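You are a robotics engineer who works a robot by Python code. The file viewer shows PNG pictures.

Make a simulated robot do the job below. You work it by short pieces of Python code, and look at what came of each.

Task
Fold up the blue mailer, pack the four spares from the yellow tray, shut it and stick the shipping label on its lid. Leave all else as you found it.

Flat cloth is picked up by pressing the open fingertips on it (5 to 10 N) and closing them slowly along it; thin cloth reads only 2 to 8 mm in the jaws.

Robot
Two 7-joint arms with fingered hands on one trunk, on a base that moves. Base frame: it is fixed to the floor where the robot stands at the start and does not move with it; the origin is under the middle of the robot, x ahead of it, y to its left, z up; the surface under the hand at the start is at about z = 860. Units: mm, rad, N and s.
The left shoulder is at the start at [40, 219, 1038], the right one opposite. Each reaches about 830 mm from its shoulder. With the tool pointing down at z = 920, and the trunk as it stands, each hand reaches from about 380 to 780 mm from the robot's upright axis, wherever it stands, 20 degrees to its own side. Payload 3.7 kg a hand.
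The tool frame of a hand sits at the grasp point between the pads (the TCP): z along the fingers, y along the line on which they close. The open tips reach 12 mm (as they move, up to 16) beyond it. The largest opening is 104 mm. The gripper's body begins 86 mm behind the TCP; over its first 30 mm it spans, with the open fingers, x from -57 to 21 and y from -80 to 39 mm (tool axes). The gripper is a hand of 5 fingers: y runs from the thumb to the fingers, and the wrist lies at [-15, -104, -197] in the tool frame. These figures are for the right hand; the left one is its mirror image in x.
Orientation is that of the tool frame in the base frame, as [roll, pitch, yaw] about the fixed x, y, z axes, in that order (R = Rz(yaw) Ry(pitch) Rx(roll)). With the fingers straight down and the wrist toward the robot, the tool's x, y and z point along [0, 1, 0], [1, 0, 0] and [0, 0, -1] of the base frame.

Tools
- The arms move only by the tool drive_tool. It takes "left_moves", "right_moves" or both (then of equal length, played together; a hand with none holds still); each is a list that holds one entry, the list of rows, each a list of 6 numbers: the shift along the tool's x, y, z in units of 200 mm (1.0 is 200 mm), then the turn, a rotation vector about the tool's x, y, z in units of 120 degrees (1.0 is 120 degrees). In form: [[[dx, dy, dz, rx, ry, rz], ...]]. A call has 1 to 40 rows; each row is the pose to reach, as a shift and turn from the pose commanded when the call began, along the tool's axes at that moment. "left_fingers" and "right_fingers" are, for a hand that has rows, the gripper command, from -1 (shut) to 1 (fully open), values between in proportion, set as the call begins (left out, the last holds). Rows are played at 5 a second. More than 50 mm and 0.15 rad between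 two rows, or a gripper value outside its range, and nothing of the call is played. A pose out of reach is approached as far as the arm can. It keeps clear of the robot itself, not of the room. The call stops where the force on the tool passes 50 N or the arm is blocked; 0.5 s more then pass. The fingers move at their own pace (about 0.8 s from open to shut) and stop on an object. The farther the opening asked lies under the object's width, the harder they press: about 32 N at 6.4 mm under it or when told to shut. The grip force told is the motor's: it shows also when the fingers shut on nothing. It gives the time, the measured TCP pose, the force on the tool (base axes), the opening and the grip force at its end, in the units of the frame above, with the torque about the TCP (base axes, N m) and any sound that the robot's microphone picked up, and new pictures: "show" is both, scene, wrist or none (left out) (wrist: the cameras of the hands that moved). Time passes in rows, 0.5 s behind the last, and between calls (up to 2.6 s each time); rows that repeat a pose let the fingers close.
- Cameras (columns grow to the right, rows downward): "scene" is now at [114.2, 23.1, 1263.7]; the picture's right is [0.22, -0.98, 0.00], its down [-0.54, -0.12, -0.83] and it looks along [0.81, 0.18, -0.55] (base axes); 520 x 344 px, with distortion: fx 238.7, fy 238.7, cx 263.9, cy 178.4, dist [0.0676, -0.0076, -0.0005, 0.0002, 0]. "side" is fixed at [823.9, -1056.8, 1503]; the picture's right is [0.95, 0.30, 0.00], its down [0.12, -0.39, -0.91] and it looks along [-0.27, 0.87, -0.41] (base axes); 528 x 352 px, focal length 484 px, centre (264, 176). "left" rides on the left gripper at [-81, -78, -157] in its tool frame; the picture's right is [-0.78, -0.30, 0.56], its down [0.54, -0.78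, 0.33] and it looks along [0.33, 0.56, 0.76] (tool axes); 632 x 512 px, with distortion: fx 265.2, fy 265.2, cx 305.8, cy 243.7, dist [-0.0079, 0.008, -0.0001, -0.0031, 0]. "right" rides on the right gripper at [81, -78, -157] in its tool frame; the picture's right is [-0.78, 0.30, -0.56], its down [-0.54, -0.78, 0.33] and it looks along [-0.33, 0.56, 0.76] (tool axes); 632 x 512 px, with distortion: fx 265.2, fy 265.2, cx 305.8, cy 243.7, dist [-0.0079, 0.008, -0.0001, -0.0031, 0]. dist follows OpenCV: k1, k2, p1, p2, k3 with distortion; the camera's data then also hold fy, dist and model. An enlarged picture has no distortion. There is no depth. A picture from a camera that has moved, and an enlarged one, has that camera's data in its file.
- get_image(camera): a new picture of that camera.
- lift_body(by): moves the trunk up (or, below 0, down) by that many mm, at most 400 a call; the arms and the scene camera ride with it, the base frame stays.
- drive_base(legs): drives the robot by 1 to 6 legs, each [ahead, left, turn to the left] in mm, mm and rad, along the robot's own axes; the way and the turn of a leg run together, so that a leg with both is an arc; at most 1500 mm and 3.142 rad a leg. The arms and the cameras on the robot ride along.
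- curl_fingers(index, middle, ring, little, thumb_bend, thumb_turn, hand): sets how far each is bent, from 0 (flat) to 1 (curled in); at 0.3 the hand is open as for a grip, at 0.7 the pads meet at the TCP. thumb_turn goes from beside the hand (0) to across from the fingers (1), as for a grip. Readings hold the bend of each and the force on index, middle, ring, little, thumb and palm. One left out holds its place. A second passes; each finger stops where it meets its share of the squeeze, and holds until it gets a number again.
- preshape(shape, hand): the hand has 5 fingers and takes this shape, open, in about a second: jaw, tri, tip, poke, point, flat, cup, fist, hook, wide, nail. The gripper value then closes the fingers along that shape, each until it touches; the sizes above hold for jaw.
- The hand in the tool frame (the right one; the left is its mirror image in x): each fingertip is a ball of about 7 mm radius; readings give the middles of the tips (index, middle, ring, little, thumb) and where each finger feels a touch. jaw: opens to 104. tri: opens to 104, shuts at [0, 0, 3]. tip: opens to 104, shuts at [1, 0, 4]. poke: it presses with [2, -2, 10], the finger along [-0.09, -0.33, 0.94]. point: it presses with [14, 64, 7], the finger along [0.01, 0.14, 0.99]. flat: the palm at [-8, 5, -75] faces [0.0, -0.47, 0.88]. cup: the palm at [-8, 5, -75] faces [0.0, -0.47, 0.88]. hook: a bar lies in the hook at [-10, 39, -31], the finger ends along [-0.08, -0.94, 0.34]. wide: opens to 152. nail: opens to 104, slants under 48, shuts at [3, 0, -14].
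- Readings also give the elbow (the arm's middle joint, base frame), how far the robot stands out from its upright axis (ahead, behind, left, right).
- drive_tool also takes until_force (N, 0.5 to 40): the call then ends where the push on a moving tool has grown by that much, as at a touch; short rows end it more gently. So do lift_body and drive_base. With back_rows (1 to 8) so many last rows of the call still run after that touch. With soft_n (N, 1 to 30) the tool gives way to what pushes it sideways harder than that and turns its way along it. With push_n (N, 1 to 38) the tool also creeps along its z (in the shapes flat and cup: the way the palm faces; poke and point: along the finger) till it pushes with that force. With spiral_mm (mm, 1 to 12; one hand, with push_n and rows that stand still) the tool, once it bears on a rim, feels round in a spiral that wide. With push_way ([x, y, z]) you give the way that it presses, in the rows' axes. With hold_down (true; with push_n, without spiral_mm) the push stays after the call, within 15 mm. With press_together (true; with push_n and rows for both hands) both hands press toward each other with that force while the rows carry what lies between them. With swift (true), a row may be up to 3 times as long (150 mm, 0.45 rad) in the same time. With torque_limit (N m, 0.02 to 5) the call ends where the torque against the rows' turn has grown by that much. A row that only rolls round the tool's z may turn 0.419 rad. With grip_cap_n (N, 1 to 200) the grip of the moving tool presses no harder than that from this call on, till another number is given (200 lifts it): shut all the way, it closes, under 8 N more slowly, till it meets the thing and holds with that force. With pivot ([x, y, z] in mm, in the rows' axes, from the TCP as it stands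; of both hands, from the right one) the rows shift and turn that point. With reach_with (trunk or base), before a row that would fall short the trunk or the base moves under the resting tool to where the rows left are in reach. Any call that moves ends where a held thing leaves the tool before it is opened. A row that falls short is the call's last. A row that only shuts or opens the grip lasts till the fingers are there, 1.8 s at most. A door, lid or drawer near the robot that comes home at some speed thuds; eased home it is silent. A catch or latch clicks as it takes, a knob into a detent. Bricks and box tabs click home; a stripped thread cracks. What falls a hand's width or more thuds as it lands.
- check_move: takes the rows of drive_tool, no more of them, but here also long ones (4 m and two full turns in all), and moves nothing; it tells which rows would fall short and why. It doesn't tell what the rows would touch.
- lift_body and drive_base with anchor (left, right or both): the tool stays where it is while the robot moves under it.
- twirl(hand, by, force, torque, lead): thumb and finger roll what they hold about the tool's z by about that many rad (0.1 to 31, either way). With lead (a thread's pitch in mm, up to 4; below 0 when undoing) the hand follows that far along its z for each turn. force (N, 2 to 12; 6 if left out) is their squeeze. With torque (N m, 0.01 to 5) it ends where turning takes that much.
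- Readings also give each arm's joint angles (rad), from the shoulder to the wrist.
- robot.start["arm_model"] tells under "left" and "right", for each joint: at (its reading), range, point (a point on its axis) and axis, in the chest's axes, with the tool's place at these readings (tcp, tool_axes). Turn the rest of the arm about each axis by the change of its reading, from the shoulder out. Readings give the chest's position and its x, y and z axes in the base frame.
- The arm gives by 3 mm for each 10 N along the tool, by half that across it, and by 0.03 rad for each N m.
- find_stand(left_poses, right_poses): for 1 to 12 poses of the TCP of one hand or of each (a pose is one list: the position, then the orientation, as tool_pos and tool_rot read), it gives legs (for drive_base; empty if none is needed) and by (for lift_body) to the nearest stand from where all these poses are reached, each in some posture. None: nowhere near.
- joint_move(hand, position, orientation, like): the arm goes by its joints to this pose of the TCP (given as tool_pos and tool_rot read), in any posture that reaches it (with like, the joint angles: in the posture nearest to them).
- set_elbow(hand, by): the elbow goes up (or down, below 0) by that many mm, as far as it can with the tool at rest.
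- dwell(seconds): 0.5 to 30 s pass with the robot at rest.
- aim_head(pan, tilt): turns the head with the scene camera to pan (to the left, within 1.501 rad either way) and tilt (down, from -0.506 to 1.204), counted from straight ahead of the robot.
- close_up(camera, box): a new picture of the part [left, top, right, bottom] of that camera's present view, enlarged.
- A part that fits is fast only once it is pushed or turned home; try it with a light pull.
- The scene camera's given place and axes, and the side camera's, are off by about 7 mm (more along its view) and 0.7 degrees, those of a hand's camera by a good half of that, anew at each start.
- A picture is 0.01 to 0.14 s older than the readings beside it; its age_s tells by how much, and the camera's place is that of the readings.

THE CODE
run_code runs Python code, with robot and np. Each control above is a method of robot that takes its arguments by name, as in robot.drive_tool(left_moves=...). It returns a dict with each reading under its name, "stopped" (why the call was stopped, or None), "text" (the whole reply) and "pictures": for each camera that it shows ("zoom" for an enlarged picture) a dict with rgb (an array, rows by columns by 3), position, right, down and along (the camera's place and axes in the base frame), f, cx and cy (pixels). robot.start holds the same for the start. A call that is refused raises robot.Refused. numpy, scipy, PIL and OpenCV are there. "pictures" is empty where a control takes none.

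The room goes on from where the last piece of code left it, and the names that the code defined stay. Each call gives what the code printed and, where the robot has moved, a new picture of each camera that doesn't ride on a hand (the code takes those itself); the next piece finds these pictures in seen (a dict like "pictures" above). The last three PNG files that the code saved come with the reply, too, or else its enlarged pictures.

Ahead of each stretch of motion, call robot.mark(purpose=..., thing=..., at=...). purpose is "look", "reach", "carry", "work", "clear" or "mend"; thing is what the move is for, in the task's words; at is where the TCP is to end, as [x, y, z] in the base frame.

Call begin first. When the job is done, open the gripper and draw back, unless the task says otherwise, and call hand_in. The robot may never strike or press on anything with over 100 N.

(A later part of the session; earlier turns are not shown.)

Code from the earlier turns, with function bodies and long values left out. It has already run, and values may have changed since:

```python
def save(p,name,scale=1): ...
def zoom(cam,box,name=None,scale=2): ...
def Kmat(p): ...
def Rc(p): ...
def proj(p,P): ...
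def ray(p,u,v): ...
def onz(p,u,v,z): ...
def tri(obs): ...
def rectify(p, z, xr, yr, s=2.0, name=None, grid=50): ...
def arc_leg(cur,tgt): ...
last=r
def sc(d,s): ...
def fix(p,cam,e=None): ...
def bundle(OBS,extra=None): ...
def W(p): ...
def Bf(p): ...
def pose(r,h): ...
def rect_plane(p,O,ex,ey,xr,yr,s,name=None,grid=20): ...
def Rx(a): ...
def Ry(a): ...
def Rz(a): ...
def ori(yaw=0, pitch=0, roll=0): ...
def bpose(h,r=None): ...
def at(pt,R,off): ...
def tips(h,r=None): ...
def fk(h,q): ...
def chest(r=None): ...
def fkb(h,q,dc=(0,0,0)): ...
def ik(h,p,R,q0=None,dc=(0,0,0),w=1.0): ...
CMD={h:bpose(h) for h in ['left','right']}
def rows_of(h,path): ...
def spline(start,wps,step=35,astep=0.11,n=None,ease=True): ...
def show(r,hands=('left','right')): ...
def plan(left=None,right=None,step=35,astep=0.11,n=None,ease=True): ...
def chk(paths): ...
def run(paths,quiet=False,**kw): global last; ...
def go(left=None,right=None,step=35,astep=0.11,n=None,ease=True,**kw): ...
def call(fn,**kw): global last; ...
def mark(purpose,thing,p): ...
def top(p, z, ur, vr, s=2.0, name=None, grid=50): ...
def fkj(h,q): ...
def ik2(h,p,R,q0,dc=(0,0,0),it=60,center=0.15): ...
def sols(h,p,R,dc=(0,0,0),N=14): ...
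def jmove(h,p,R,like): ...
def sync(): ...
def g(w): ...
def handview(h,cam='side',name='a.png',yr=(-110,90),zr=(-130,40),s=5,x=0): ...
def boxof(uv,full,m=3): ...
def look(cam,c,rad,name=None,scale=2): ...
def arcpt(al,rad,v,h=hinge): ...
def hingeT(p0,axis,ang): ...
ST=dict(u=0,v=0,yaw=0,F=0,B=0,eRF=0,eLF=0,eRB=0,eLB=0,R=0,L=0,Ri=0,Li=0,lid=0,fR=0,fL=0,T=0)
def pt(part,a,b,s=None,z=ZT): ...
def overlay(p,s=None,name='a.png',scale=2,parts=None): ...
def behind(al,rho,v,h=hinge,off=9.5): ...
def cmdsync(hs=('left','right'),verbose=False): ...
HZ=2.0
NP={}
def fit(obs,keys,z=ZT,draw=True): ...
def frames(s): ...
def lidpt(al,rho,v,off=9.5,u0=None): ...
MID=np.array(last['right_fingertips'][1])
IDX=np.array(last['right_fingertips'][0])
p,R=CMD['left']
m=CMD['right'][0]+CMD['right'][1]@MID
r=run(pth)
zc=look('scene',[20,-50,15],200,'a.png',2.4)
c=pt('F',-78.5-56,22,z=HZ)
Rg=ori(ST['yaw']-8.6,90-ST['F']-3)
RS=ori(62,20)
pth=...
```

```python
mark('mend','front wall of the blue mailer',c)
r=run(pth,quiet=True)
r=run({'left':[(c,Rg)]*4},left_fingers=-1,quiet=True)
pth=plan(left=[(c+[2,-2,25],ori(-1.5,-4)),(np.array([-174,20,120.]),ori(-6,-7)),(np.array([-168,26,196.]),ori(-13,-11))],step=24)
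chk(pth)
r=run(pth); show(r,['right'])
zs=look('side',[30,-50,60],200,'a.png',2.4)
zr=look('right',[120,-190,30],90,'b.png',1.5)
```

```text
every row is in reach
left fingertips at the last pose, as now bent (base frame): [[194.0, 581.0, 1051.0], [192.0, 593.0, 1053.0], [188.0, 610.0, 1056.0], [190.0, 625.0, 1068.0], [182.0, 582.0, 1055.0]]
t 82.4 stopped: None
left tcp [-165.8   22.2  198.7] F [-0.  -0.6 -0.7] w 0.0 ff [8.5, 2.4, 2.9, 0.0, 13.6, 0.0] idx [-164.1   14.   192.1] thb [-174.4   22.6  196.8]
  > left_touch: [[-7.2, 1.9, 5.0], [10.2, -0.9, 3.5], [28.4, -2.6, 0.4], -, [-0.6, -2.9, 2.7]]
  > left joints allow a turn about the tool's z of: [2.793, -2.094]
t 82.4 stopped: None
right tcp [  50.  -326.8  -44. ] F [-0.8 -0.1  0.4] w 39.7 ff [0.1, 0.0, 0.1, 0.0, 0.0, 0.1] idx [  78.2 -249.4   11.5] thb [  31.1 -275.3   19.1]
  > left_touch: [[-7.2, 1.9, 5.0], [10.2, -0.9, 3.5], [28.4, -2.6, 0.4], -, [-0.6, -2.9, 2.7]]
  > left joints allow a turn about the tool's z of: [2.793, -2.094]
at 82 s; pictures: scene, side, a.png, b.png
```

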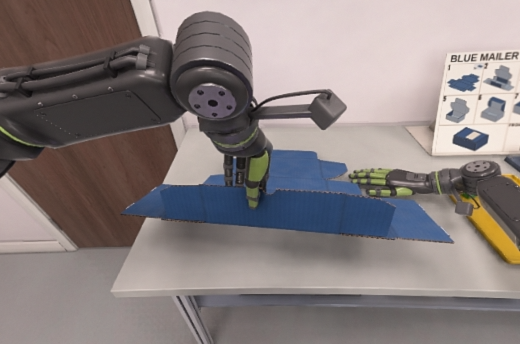

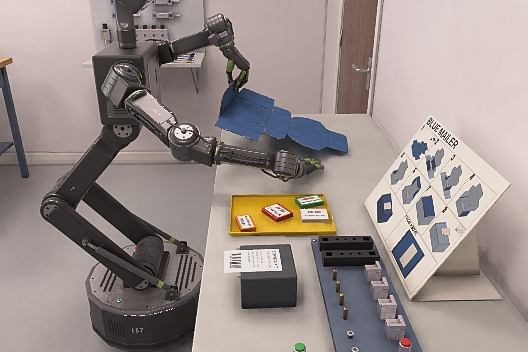

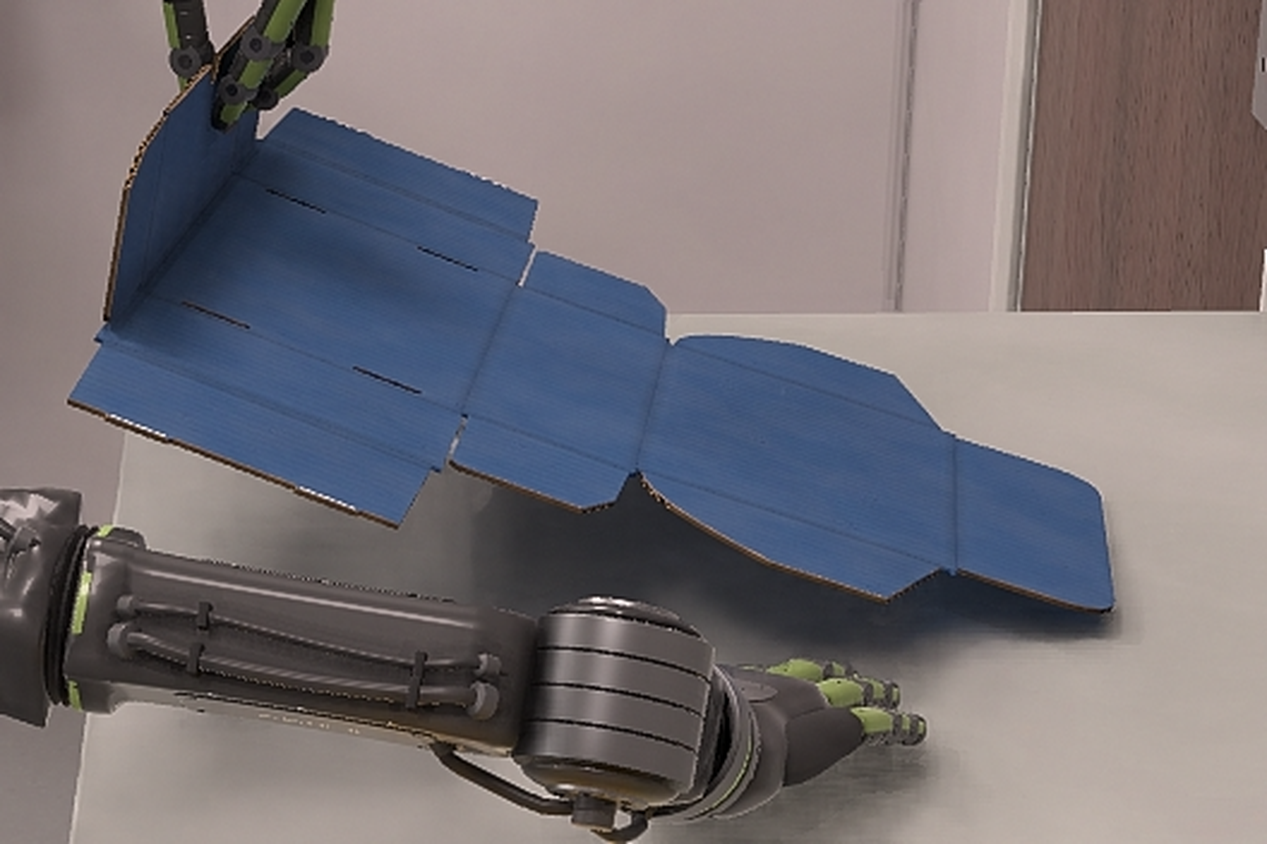

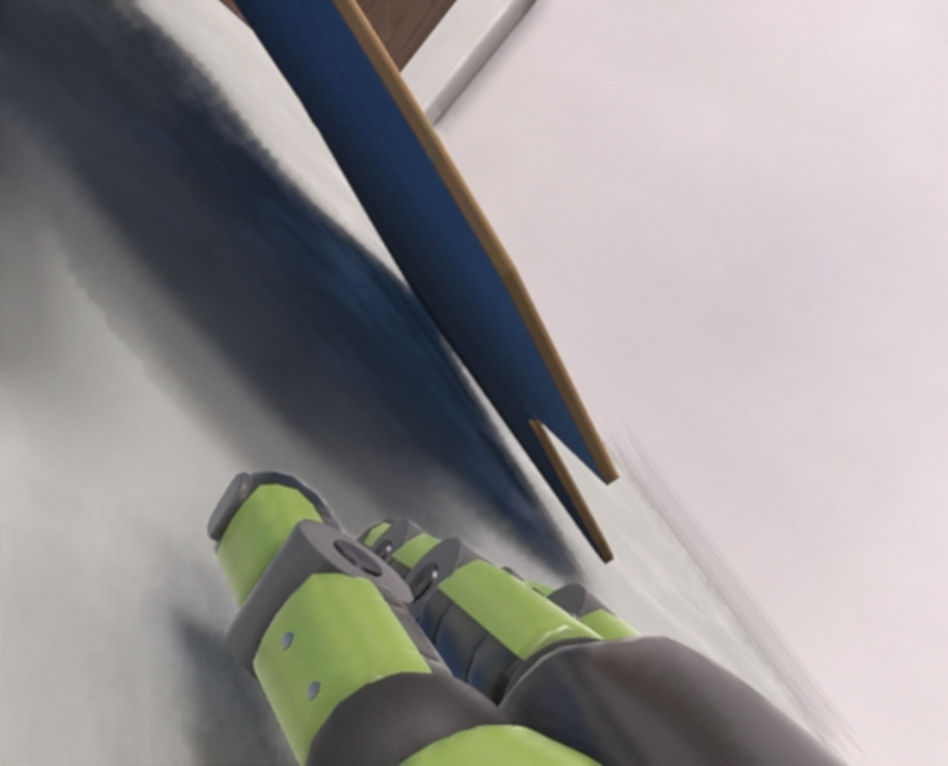

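```python
ST.update(yaw=-5,z=115,pitch=18,roll=0,u=-100,v=-5,B=1,lid=1)
fit([(zs,2.4,dict(sLB=(448,259),sLF=(297,200),sRF=(215,315),sRB=(387,380),lidR=(953,570),fR2=(888,598),fR1=(772,562),lidL=(953,434),fL2=(893,374),LiB=(538,201),LiF=(297,108),eLB1=(644,285),RiF=(68,400),RiB=(400,523),eRB1=(584,508))),
     (zr,1.5,dict(fR1=(517,268),fR2=(618,477)))],['u','v','z','yaw','pitch','roll','B','lid'])
for k in ['fR1','fR2','eRB1','eRB2','RiB','RiF','bRF','bLF','lidR']: print(k,pt(*NP[k]))
print(pt('fR',201,-167),pt('fR',181,-149),pt('fR',250,-130)); print(tips('right'))
```

```text
{'u': -112.3, 'v': -13.9, 'z': 113.8, 'yaw': -9.6, 'pitch': 18.8, 'roll': -2.8, 'B': 1.9, 'lid': 0.6} rms mm 0.89 max 3.3
fR1 [  72.1 -225.4   58.9]
fR2 [ 121.5 -233.9   44.3]
eRB1 [  -8.1 -220.7   82.9]
eRB2 [   7.7 -198.    78. ]
RiB [ -88.1 -306.5  107.8]
RiF [-220.1 -284.2  153.4]
bRF [-201.9 -116.1  148.1]
bLF [-166.8  113.   137.3]
lidR [ 163.  -168.2   31.8]
[  52.6 -210.6   64.7] [  36.4 -189.6   69.4] [ 104.6 -181.8   49.2]
[[  78.2 -249.4   11.5]
 [ 103.5 -250.6   12.2]
 [ 118.6 -269.2   12.5]
 [ 124.6 -302.4   12.8]
 [  31.1 -275.3   19.1]]
at 82 s; pictures: none, as the robot has not moved
```

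```python
mark('mend','lid of the blue mailer',at([102,-173,12],ori(66,21),MID)[0])
p1=plan(right=[at([102,-173,12],ori(66,21),MID)],step=22)
chk(p1); r=run(p1)
p2=plan(right=[at([108,-172,34],ori(66,27),MID),at([117,-170,66],ori(66,37),MID)],left=[(np.array([-172,24,130.]),ori(-13,-5)),(np.array([-177,22,61.]),ori(-13,2))],step=20)
chk(p2)
q=last['right_joint angles']
for p,R in p2['right'][1::2]:
    q,e,el,mg=ik2('right',p,R,q,center=0); print(np.round(q,2).tolist(),round(e,1),el,round(mg,2),p+R@[-15,-104,-197],p+R@[81,-78,-157])
```

```text
every row is in reach
right fingertips at the last pose, as now bent (base frame): [[485.0, 478.0, 871.0], [508.0, 487.0, 871.0], [530.0, 477.0, 872.0], [549.0, 449.0, 871.0], [452.0, 435.0, 878.0]]
t 83.8 stopped: None
right tcp [  56.1 -252.8  -44.8] F [-0.  -0.1 -0.5] w 39.7 ff [0.1, 0.1, 0.0, 0.0, 0.1, 0.1] idx [  78.1 -174.2   11.7] thb [  33.  -203.6   18.7]
  > left_touch: [[-7.4, -0.5, 4.8], [10.8, -1.7, 1.8], [27.8, -4.1, 0.5], -, [-0.2, -4.1, 3.2]]
  > right joints allow a turn about the tool's z of: [0.698, -0.349]
every row is in reach
left fingertips at the last pose, as now bent (base frame): [[184.0, 569.0, 917.0], [182.0, 588.0, 919.0], [177.0, 605.0, 922.0], [175.0, 619.0, 934.0], [170.0, 576.0, 918.0]]
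right fingertips at the last pose, as now bent (base frame): [[498.0, 487.0, 922.0], [521.0, 495.0, 925.0], [543.0, 485.0, 923.0], [562.0, 458.0, 915.0], [465.0, 443.0, 916.0]]
[0.99, 0.65, -0.82, 0.79, 2.05, -1.18, -1.44] 0.0 [-288.3 -394.1  131.3] 0.75 [   2.6 -416.1   98.4] [ -68.7 -340.3   72.7]
[0.99, 0.62, -0.78, 0.73, 2.1, -1.21, -1.5] 0.0 [-284.6 -387.7  129. ] 0.7 [   5.  -419.8   93.1] [ -65.6 -342.3   70.7]
[0.99, 0.59, -0.73, 0.67, 2.15, -1.23, -1.56] 0.0 [-279.8 -379.7  127.2] 0.64 [   7.8 -421.9   86.3] [ -62.1 -342.9   67.3]
[1.0, 0.56, -0.71, 0.62, 2.19, -1.25, -1.6] 0.0 [-275.4 -372.5  126.4] 0.58 [  10.2 -422.4   80.2] [ -59.3 -342.4   63.9]
at 84 s; pictures: scene, side
```

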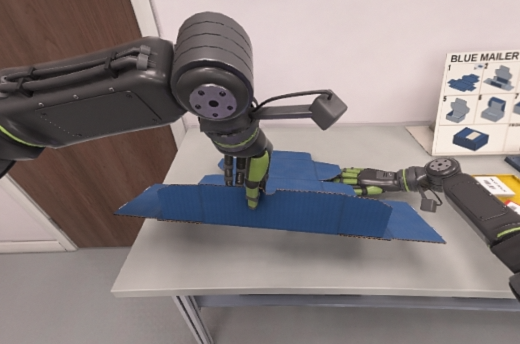

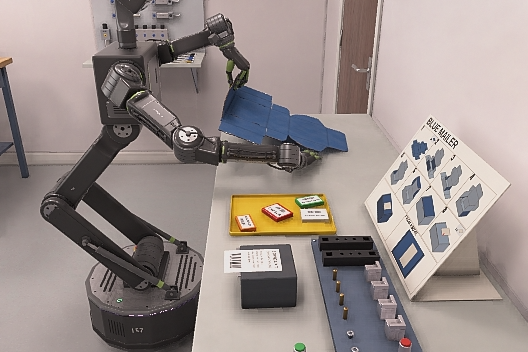

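```python
mark('work','lid of the blue mailer',p2['right'][-1][0])
r=run(p2)
zc=look('scene',[20,-80,30],200,'a.png',2.4)
zs=look('side',[30,-50,40],200,'b.png',2.4)
```

```text
t 85.9 stopped: None
left tcp [-177.2   23.1   62.1] F [1.7 0.  0.7] w 0.0 ff [12.9, 1.2, 4.6, 0.0, 18.1, 0.0] idx [-174.5   15.7   57.6] thb [-185.2   25.6   58.9]
right tcp [  78.2 -232.7  -13.9] F [ 1.3 -0.8 -0.8] w 40.0 ff [0.7, 0.0, 0.1, 0.1, 0.1, 0.1] idx [  92.6 -172.9   68.1] thb [  47.5 -200.7   56.9]
  > left_touch: [[-7.6, 0.0, 5.1], [9.7, -3.0, 2.3], [26.4, -5.0, 0.7], -, [0.5, -4.8, 3.3]]
  > right_touch: [[12.8, 76.7, -58.9], -, -, -, -]
  > left joints allow a turn about the tool's z of: [4.363, -1.92]
  > right joints allow a turn about the tool's z of: [0.873, 0.0]
at 86 s; pictures: scene, side, a.png, b.png
```

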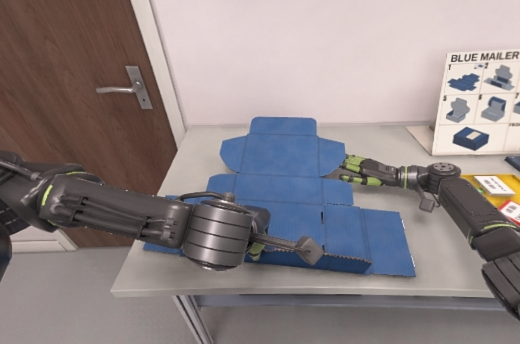

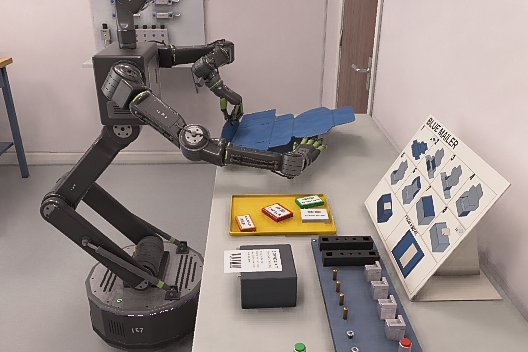

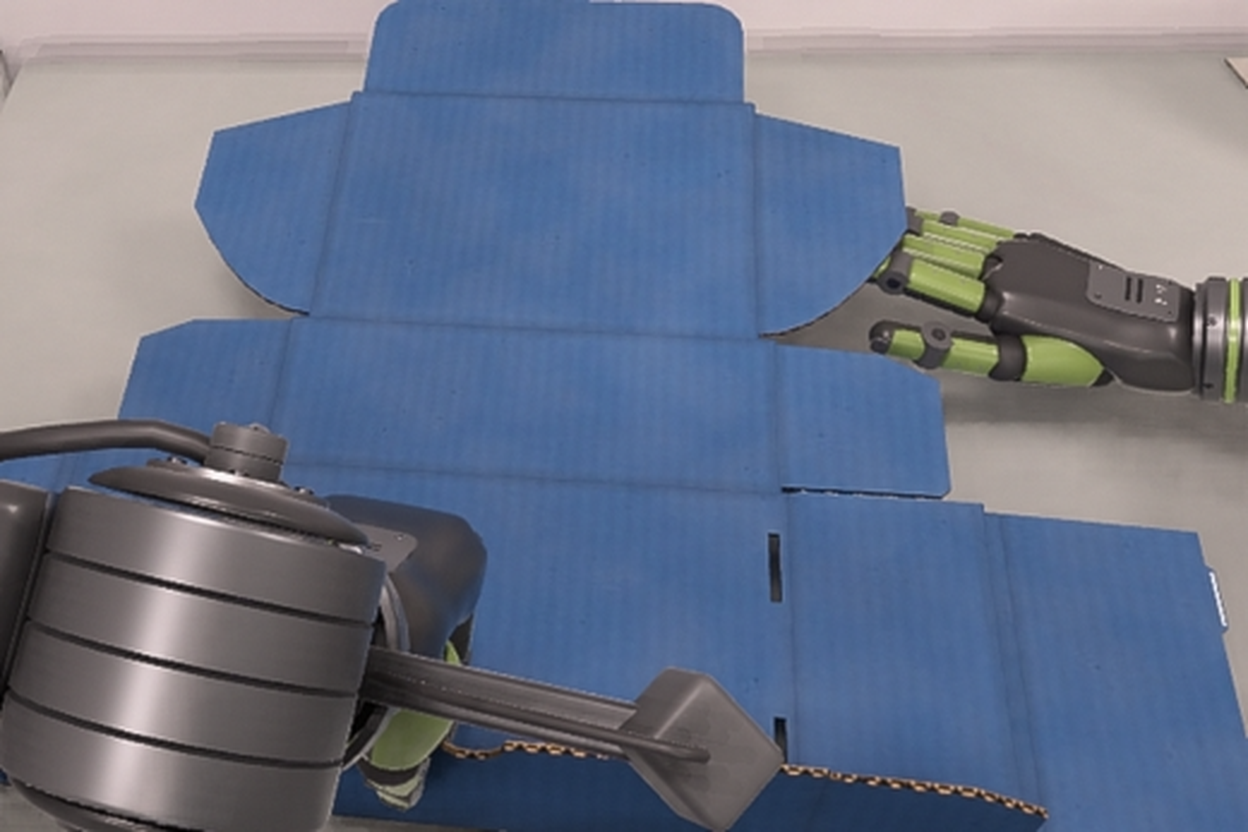

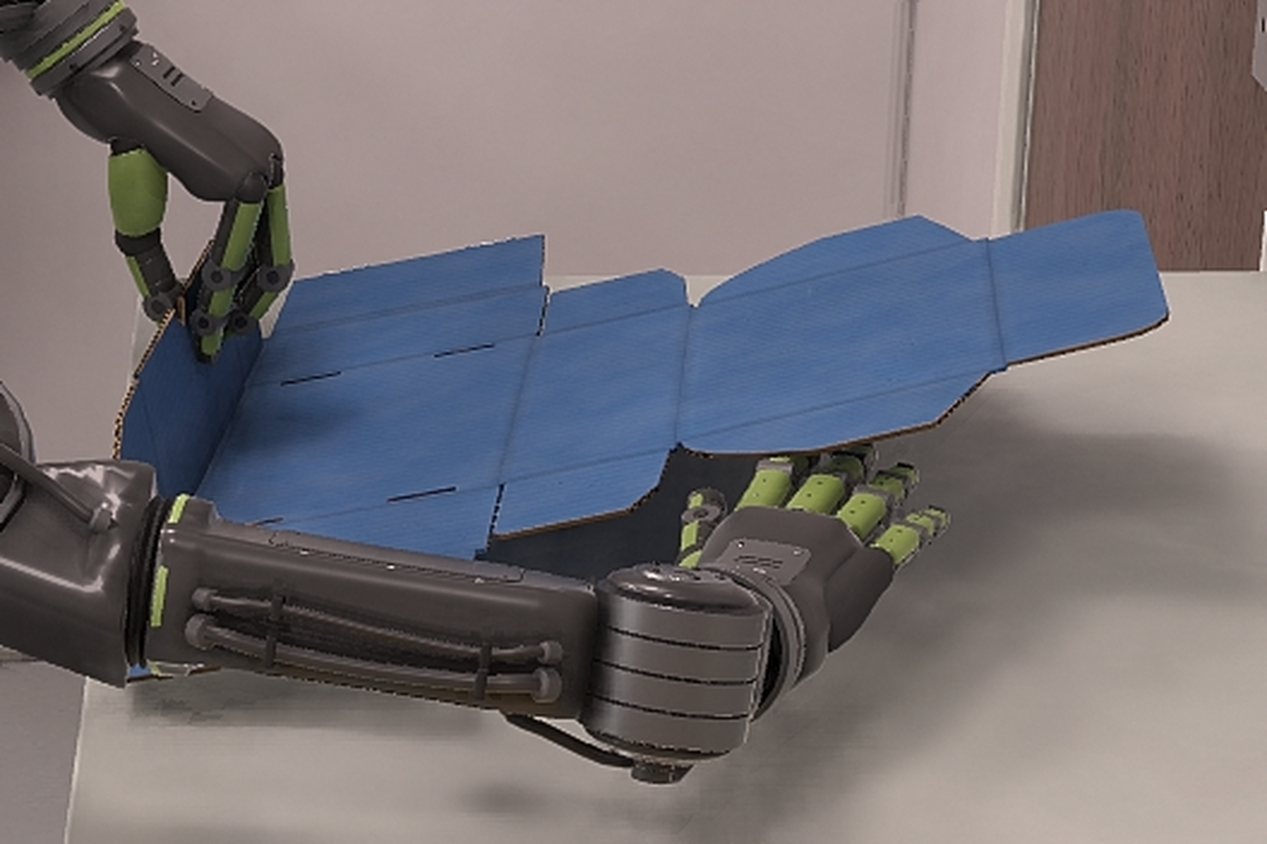

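```python
pth=plan(right=[at([119,-155,88],ori(66,43),MID)],left=[(np.array([-177,22,61.]),ori(-13,5))],n=4); chk(pth)
r=run(pth)
zc=look('scene',[20,-80,30],200,'a.png',2.4)
```

```text
every row is in reach
left fingertips at the last pose, as now bent (base frame): [[184.0, 570.0, 917.0], [181.0, 588.0, 920.0], [176.0, 604.0, 923.0], [174.0, 619.0, 934.0], [170.0, 576.0, 918.0]]
right fingertips at the last pose, as now bent (base frame): [[495.0, 500.0, 947.0], [518.0, 511.0, 949.0], [539.0, 500.0, 944.0], [559.0, 474.0, 934.0], [462.0, 459.0, 932.0]]
t 87.2 stopped: None
left tcp [-176.6   21.9   62. ] F [ 0.4 -0.8  0.6] w 0.0 ff [10.2, 2.1, 2.5, 0.1, 15.1, 0.1] idx [-172.1   16.7   56.3] thb [-185.    24.7   58.1]
right tcp [  85.5 -210.8    1.5] F [ 0.4  0.1 -0.7] w 39.6 ff [0.7, 0.1, 0.0, 0.0, 0.0, 0.0] idx [  96.6 -157.5   88.3] thb [  51.8 -185.6   73.7]
  > left_touch: [[-4.6, 0.8, 5.1], [10.4, -2.0, 2.5], [27.6, -5.3, 0.3], -, [1.7, -3.5, 1.8]]
  > right_touch: [[14.3, 91.2, -45.0], -, -, -, -]
  > left joints allow a turn about the tool's z of: [4.363, -1.396]
  > right joints allow a turn about the tool's z of: [0.873, -0.175]
at 87 s; pictures: scene, side, a.png
```

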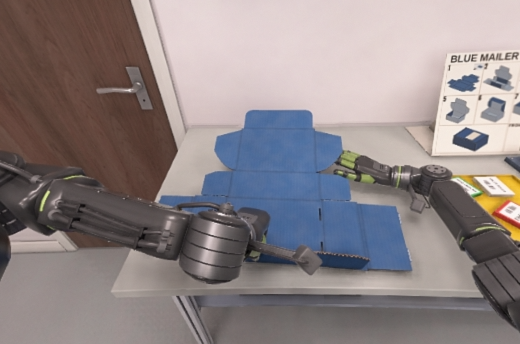

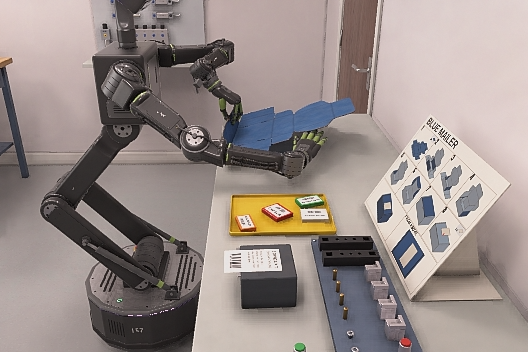

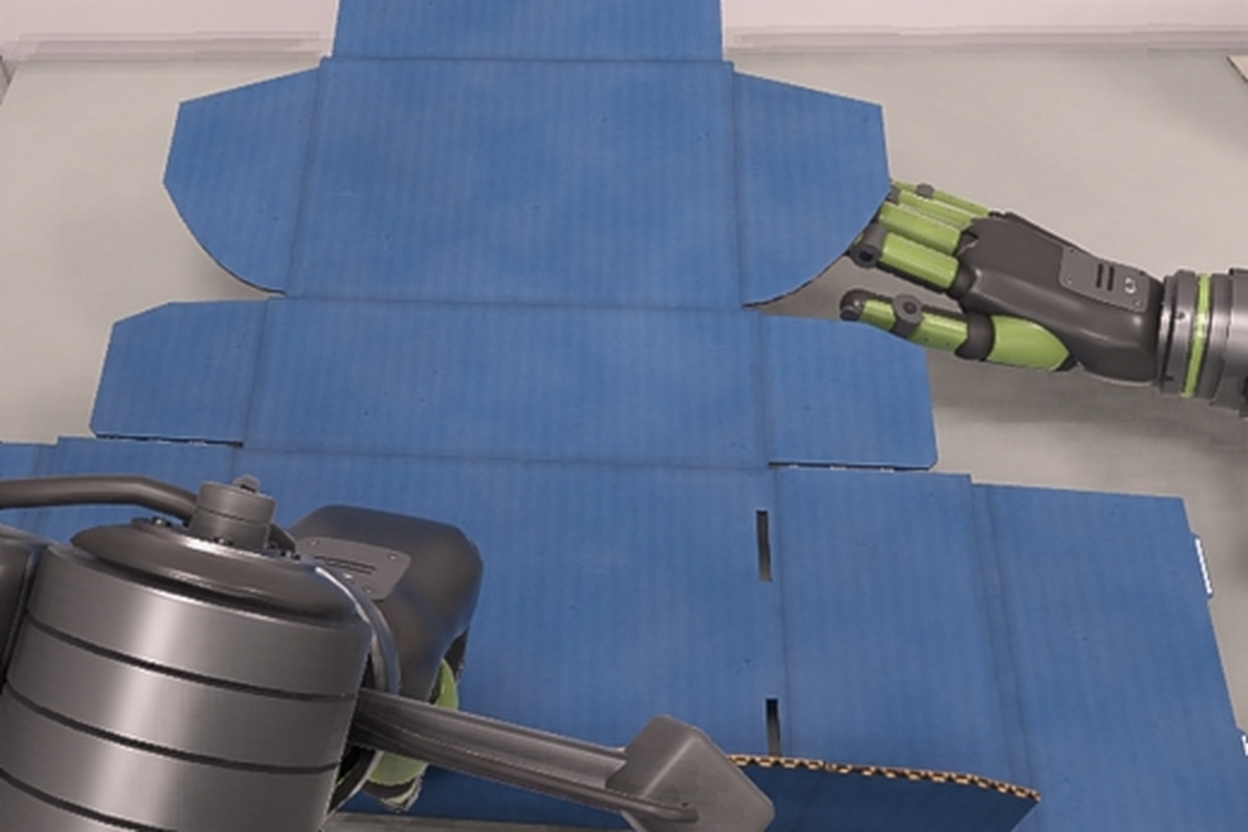

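```python
p,R=CMD['left']
mark('reach','hold the blue mailer down',[-114,10,16])
r=run({'left':[(p,R),(p,R),(p+[0,0,6],R)]},left_fingers=g(50),quiet=True)
pth=plan(left=[(p+[-2,0,32],ori(-14,4)),(np.array([-172,20,110.]),ori(-25,2)),(np.array([-132,12,108.]),ori(-52,0)),(np.array([-116,10,75.]),ori(-66,0)),(np.array([-115,10,52.]),ori(-68,0))],step=25,astep=.12)
r=run(pth)
r=go(left=[(np.array([-113,10,19.]),ori(-68,-1))],n=6,ease=False)
p,R=CMD['left']
mark('work','hold the blue mailer down',[-114,10,16])
r=run({'left':[(p-[0,0,3],R)]+[(p-[0,0,6],R)]*3},push_n=18,hold_down=True); show(r,['right'])
zc=look('scene',[-20,-40,40],220,'a.png',2.4)
zs=look('side',[0,-50,40],200,'b.png',2.4)
```

```text
t 91.8 stopped: None
left tcp [-115.2    9.9   51.1] F [-0.6  0.1 -0.5] w 50.0 ff [0.1, 0.0, 0.0, 0.0, 0.0, 0.0] idx [-108.6  -22.1   46.6] thb [-127.1   41.1   49.2]
  > right_touch: [[19.6, 104.4, -41.8], -, -, -, -]
  > left joints allow a turn about the tool's z of: [2.967, -3.316]
t 93.6 stopped: None
left tcp [-112.1    9.7   22.4] F [ 0.7 -1.2  6.9] w 49.9 ff [0.1, 7.3, 0.0, 0.0, 0.1, 0.0] idx [-105.5  -22.4   17.7] thb [-124.    40.9   20.7]
  > left_touch: [-, [15.1, 30.0, 11.3], -, -, -]
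  > right_touch: [[13.6, 97.9, -30.5], -, -, -, -]
  > left joints allow a turn about the tool's z of: [2.967, -2.793]
t 94.9 stopped: None
left tcp [-112.     8.8   16.4] F [-0.2  1.  18.8] w 48.9 ff [11.4, 7.0, 0.0, 0.1, 0.1, 0.1] idx [-104.3  -21.7   11.9] thb [-124.    39.9   14.1]
  > left_mean force: [0.15, 0.73, 16.2]
  > left_still pressing with: 18
  > left_touch: [[-8.9, 32.8, 11.7], [9.1, 29.6, 12.4], -, -, -]
  > right_mean force: [0.4, -0.48, 0.04]
  > right_touch: [[8.4, 103.1, -39.3], -, -, -, [40.1, 61.0, -44.3]]
  > left joints allow a turn about the tool's z of: [2.967, -2.793]
t 94.9 stopped: None
right tcp [  83.4 -209.6    0.5] F [ 0.1 -2.   0.8] w 46.8 ff [1.9, 0.0, 0.1, 0.0, 1.3, 0.0] idx [ 101.2 -159.7   93.7] thb [  48.5 -184.4   73.3]
  > left_mean force: [0.15, 0.73, 16.2]
  > left_still pressing with: 18
  > left_touch: [[-8.9, 32.8, 11.7], [9.1, 29.6, 12.4], -, -, -]
  > right_mean force: [0.4, -0.48, 0.04]
  > right_touch: [[8.4, 103.1, -39.3], -, -, -, [40.1, 61.0, -44.3]]
  > left joints allow a turn about the tool's z of: [2.967, -2.793]
at 95 s; pictures: scene, side, a.png, b.png
```

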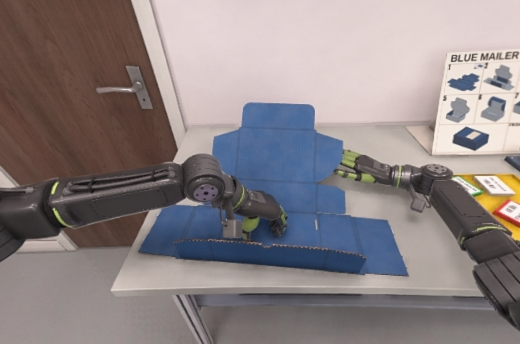

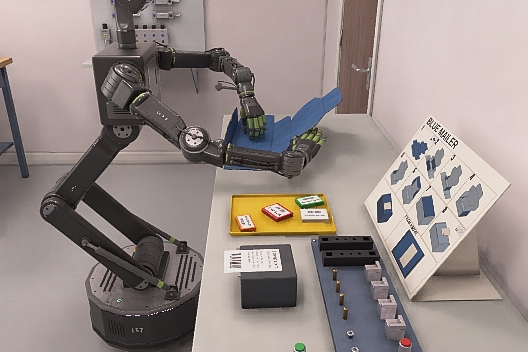

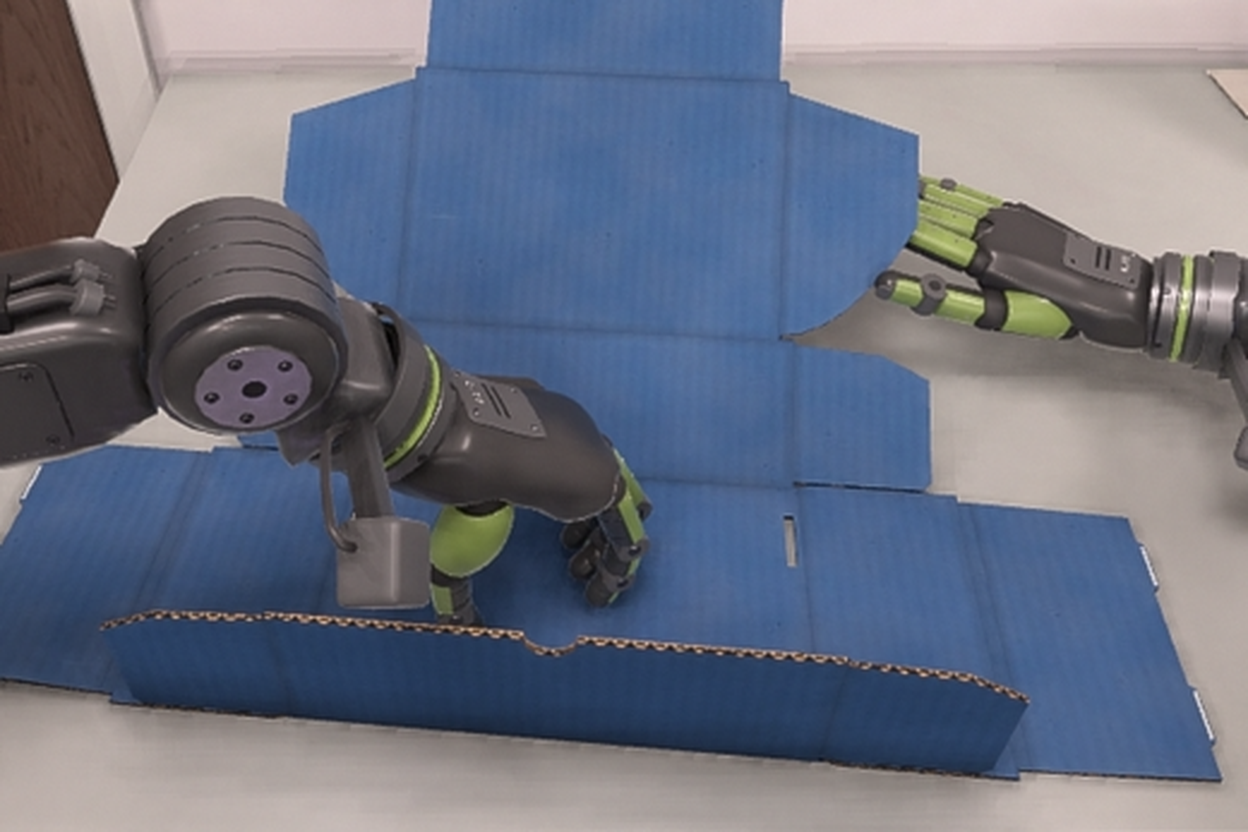

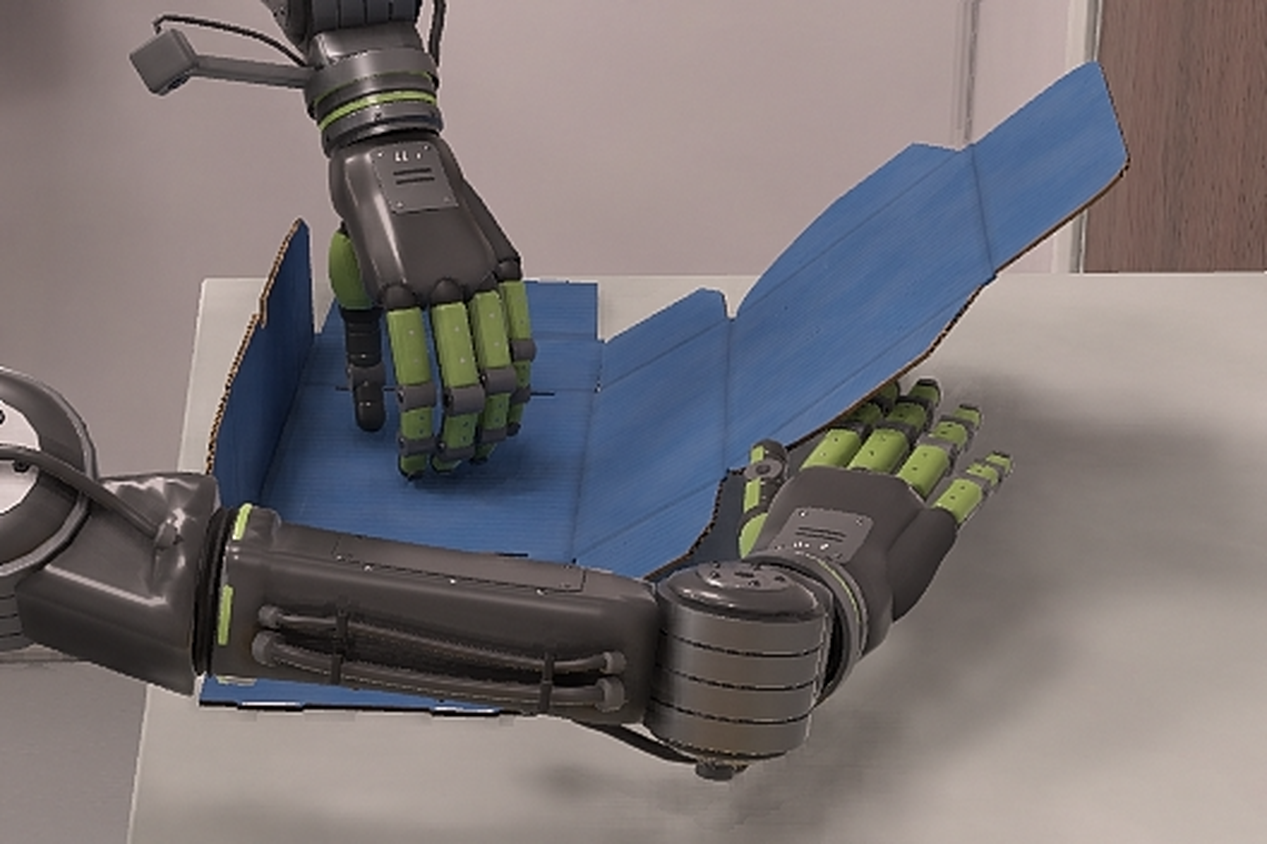

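```python
ST.update(z=0,pitch=0,roll=0,B=35,lid=3,yaw=-6,u=-105,v=0)
fit([(zc,2.4,dict(sRB=(790,540),bRB=(795,484),RiB=(1128,518),RiF=(1221,778),LiB=(108,446),eRB1=(929,379),fR2=(918,135),lidR=(788,82),lidL=(417,67),fL2=(292,115),nL=(525,633),nR=(579,637),eRF1=(1028,699),eLF1=(102,627))),
     (zs,2.4,dict(LiB=(598,283),lidR=(996,273),lidL=(971,144),fL2=(916,143),eLB1=(702,288),RiF=(200,704),eLF1=(301,220)))],['u','v','yaw','B','lid','F','fR'])
def Bx(p): return Rz(ST['yaw'])@np.asarray(p,float)+np.array([ST['u'],ST['v'],0])   # box -> bench
def xB(p): return Rz(-ST['yaw'])@(np.asarray(p,float)-np.array([ST['u'],ST['v'],0]))
def orib(yw=0,pc=0,ro=0): return ori(yw+ST['yaw'],pc,ro)
def lidpt(al,rho,v,off=9.5):
    a=np.radians(al); return Bx([78.5+rho*np.cos(a)+off*np.sin(a),v,2+rho*np.sin(a)-off*np.cos(a)])
print([xB(t) for t in tips('right')], last['right_fingertips'])
wp=[at(lidpt(a,rho,v,12),orib(yw,pc,ro),IDX) for a,rho,v,yw,pc,ro in [(44,160,-146,77,42,-3),(55,166,-146,83,40,-6),(75,170,-144,88,37,-10),(98,170,-142,90,35,-10)]]
pth=plan(right=wp,step=22); chk(pth)
```

```text
{'u': -99.4, 'v': -4.1, 'yaw': -5.5, 'B': 33.4, 'lid': 5.1, 'F': 89.5, 'fR': 7.2} rms mm 4.33 max 28.9
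[array([ 214.6, -135.7,   93.7]), array([ 232.7, -128.8,   90.4]), array([ 250.7, -145.8,   84.8]), array([ 262.7, -175.8,   74.7]), array([ 164.5, -165.3,   73.3])] [[4.0, 102.3, -31.6], [-11.0, 109.0, -20.8], [-33.4, 97.6, -23.9], [-54.3, 72.8, -33.5], [42.1, 56.3, -46.9]]
every row is in reach
right fingertips at the last pose, as now bent (base frame): [[366.0, 459.0, 1042.0], [378.0, 474.0, 1039.0], [402.0, 469.0, 1040.0], [430.0, 450.0, 1036.0], [343.0, 406.0, 1021.0]]
at 95 s; pictures: scene, side
```

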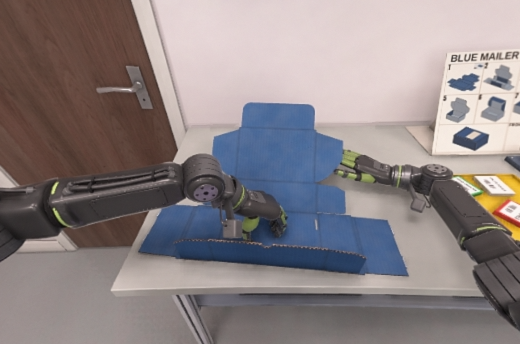

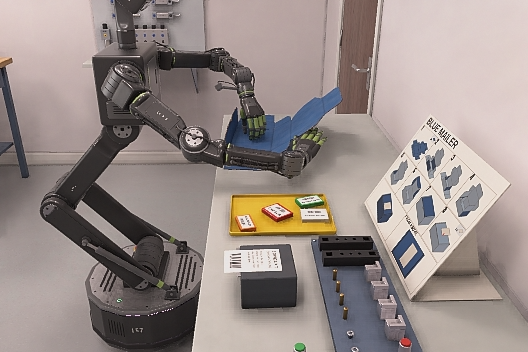

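```python
wp=[at(lidpt(a,rho,v,10),orib(yw,pc,ro),IDX) for a,rho,v,yw,pc,ro in [(45,160,-146,77,42,-3),(56,166,-146,83,40,-6),(75,170,-143,88,37,-10),(95,170,-140,90,35,-10)]]
pth=plan(right=wp,step=22)
mark('work','back wall of the blue mailer',pth['right'][-1][0])
r=run(pth)
zc=look('scene',[-40,-20,120],240,'a.png',2.4)
zs=look('side',[-40,-50,140],200,'b.png',2.4)
```

```text
t 96.0 stopped: stopped in row 3 (right hand): the held thing left the tool; the commanded pose is now the measured one
right tcp [  83.4 -220.4   17.2] F [ 1.4 -0.5 -1. ] w 35.0 ff [2.0, 0.0, 0.0, 0.1, 0.0, 0.1] idx [  78.2 -163.1  103.9] thb [  46.3 -196.6   89.1]
  > left_still pressing with: 18
  > left_touch: [[-9.6, 34.0, 11.8], [9.8, 30.6, 10.4], -, -, -]
  > right_touch: [[26.5, 101.0, -35.6], -, -, -, -]
  > right joints allow a turn about the tool's z of: [0.873, 0.0]
  > stopped in row 3 (right hand): the held thing left the tool; the commanded pose is now the measured one
at 96 s; pictures: scene, side, a.png, b.png
```

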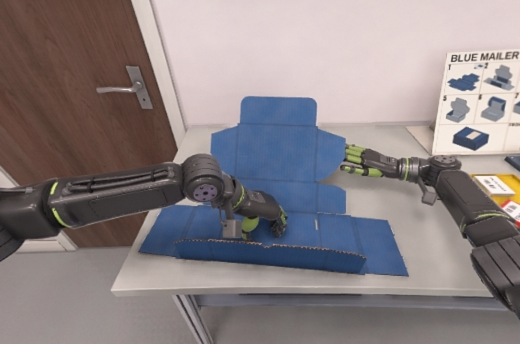

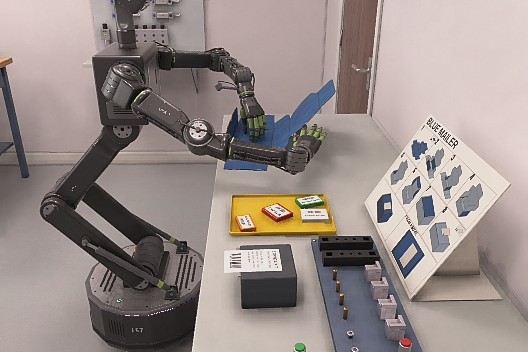

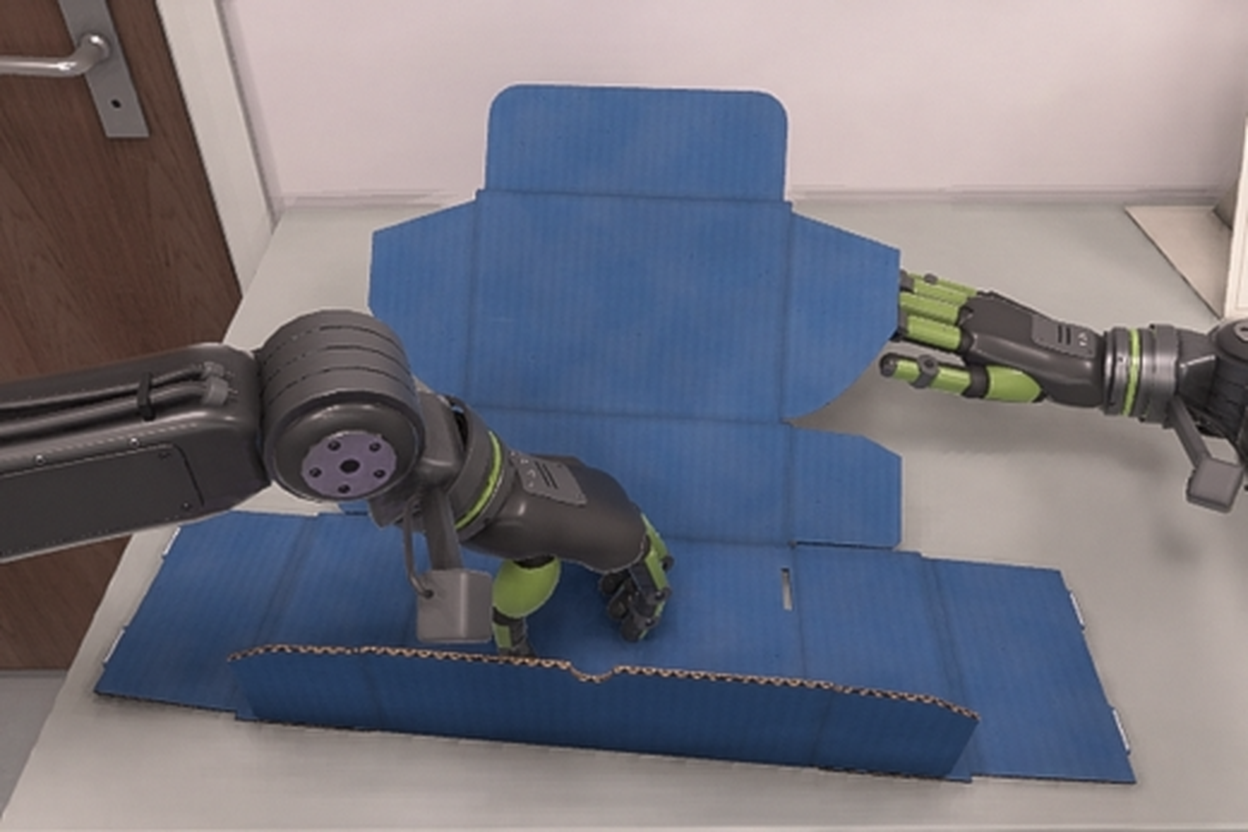

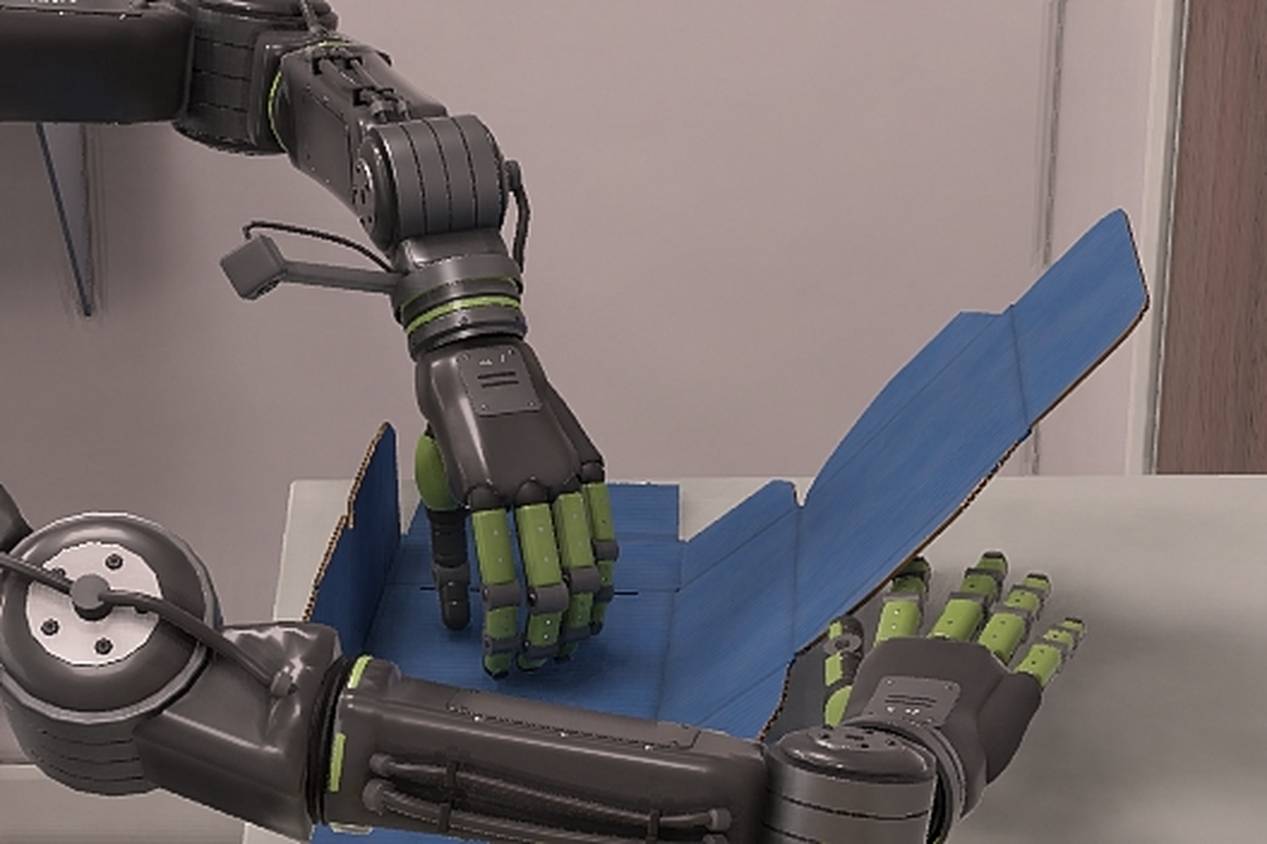

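```python
print(last['right_fingertips'])
wp=[at(lidpt(a,rho,v,8),orib(yw,pc,ro),IDX) for a,rho,v,yw,pc,ro in [(48,163,-142,79,42,-6),(60,168,-140,84,40,-11),(77,170,-138,88,37,-16),(95,170,-136,90,35,-20)]]
pth=plan(right=wp,step=22); chk(pth)
r=run(pth); print(last['right_fingertips'])
zc=look('scene',[-40,-20,120],240,'a.png',2.4)
zs=look('side',[-40,-50,140],200,'b.png',2.4)
```

```text
[[22.5, 97.3, -29.4], [-11.0, 109.0, -20.8], [-33.4, 97.6, -23.9], [-54.3, 72.8, -33.5], [41.1, 56.3, -47.6]]
every row is in reach
right fingertips at the last pose, as now bent (base frame): [[353.0, 460.0, 1031.0], [380.0, 480.0, 1042.0], [403.0, 475.0, 1046.0], [431.0, 456.0, 1047.0], [349.0, 413.0, 1015.0]]
t 98.2 stopped: None
right tcp [ -10.7 -214.4  105.7] F [ 1.6 -0.  -0.5] w 37.3 ff [1.3, 0.0, 0.0, 0.1, 0.0, 0.0] idx [ -47.1 -146.2  170.7] thb [ -71.7 -189.6  158.5]
  > left_still pressing with: 18
  > left_touch: [[-9.8, 33.3, 11.8], [9.5, 32.8, 12.0], -, -, -]
  > right_touch: [[22.9, 101.2, -24.9], -, -, -, -]
  > right joints allow a turn about the tool's z of: [1.047, -1.745]
[[17.8, 96.2, -25.2], [-10.8, 106.8, -19.8], [-33.4, 97.6, -23.9], [-54.3, 72.8, -33.5], [41.1, 56.3, -47.6]]
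at 99 s; pictures: scene, side, a.png, b.png
```

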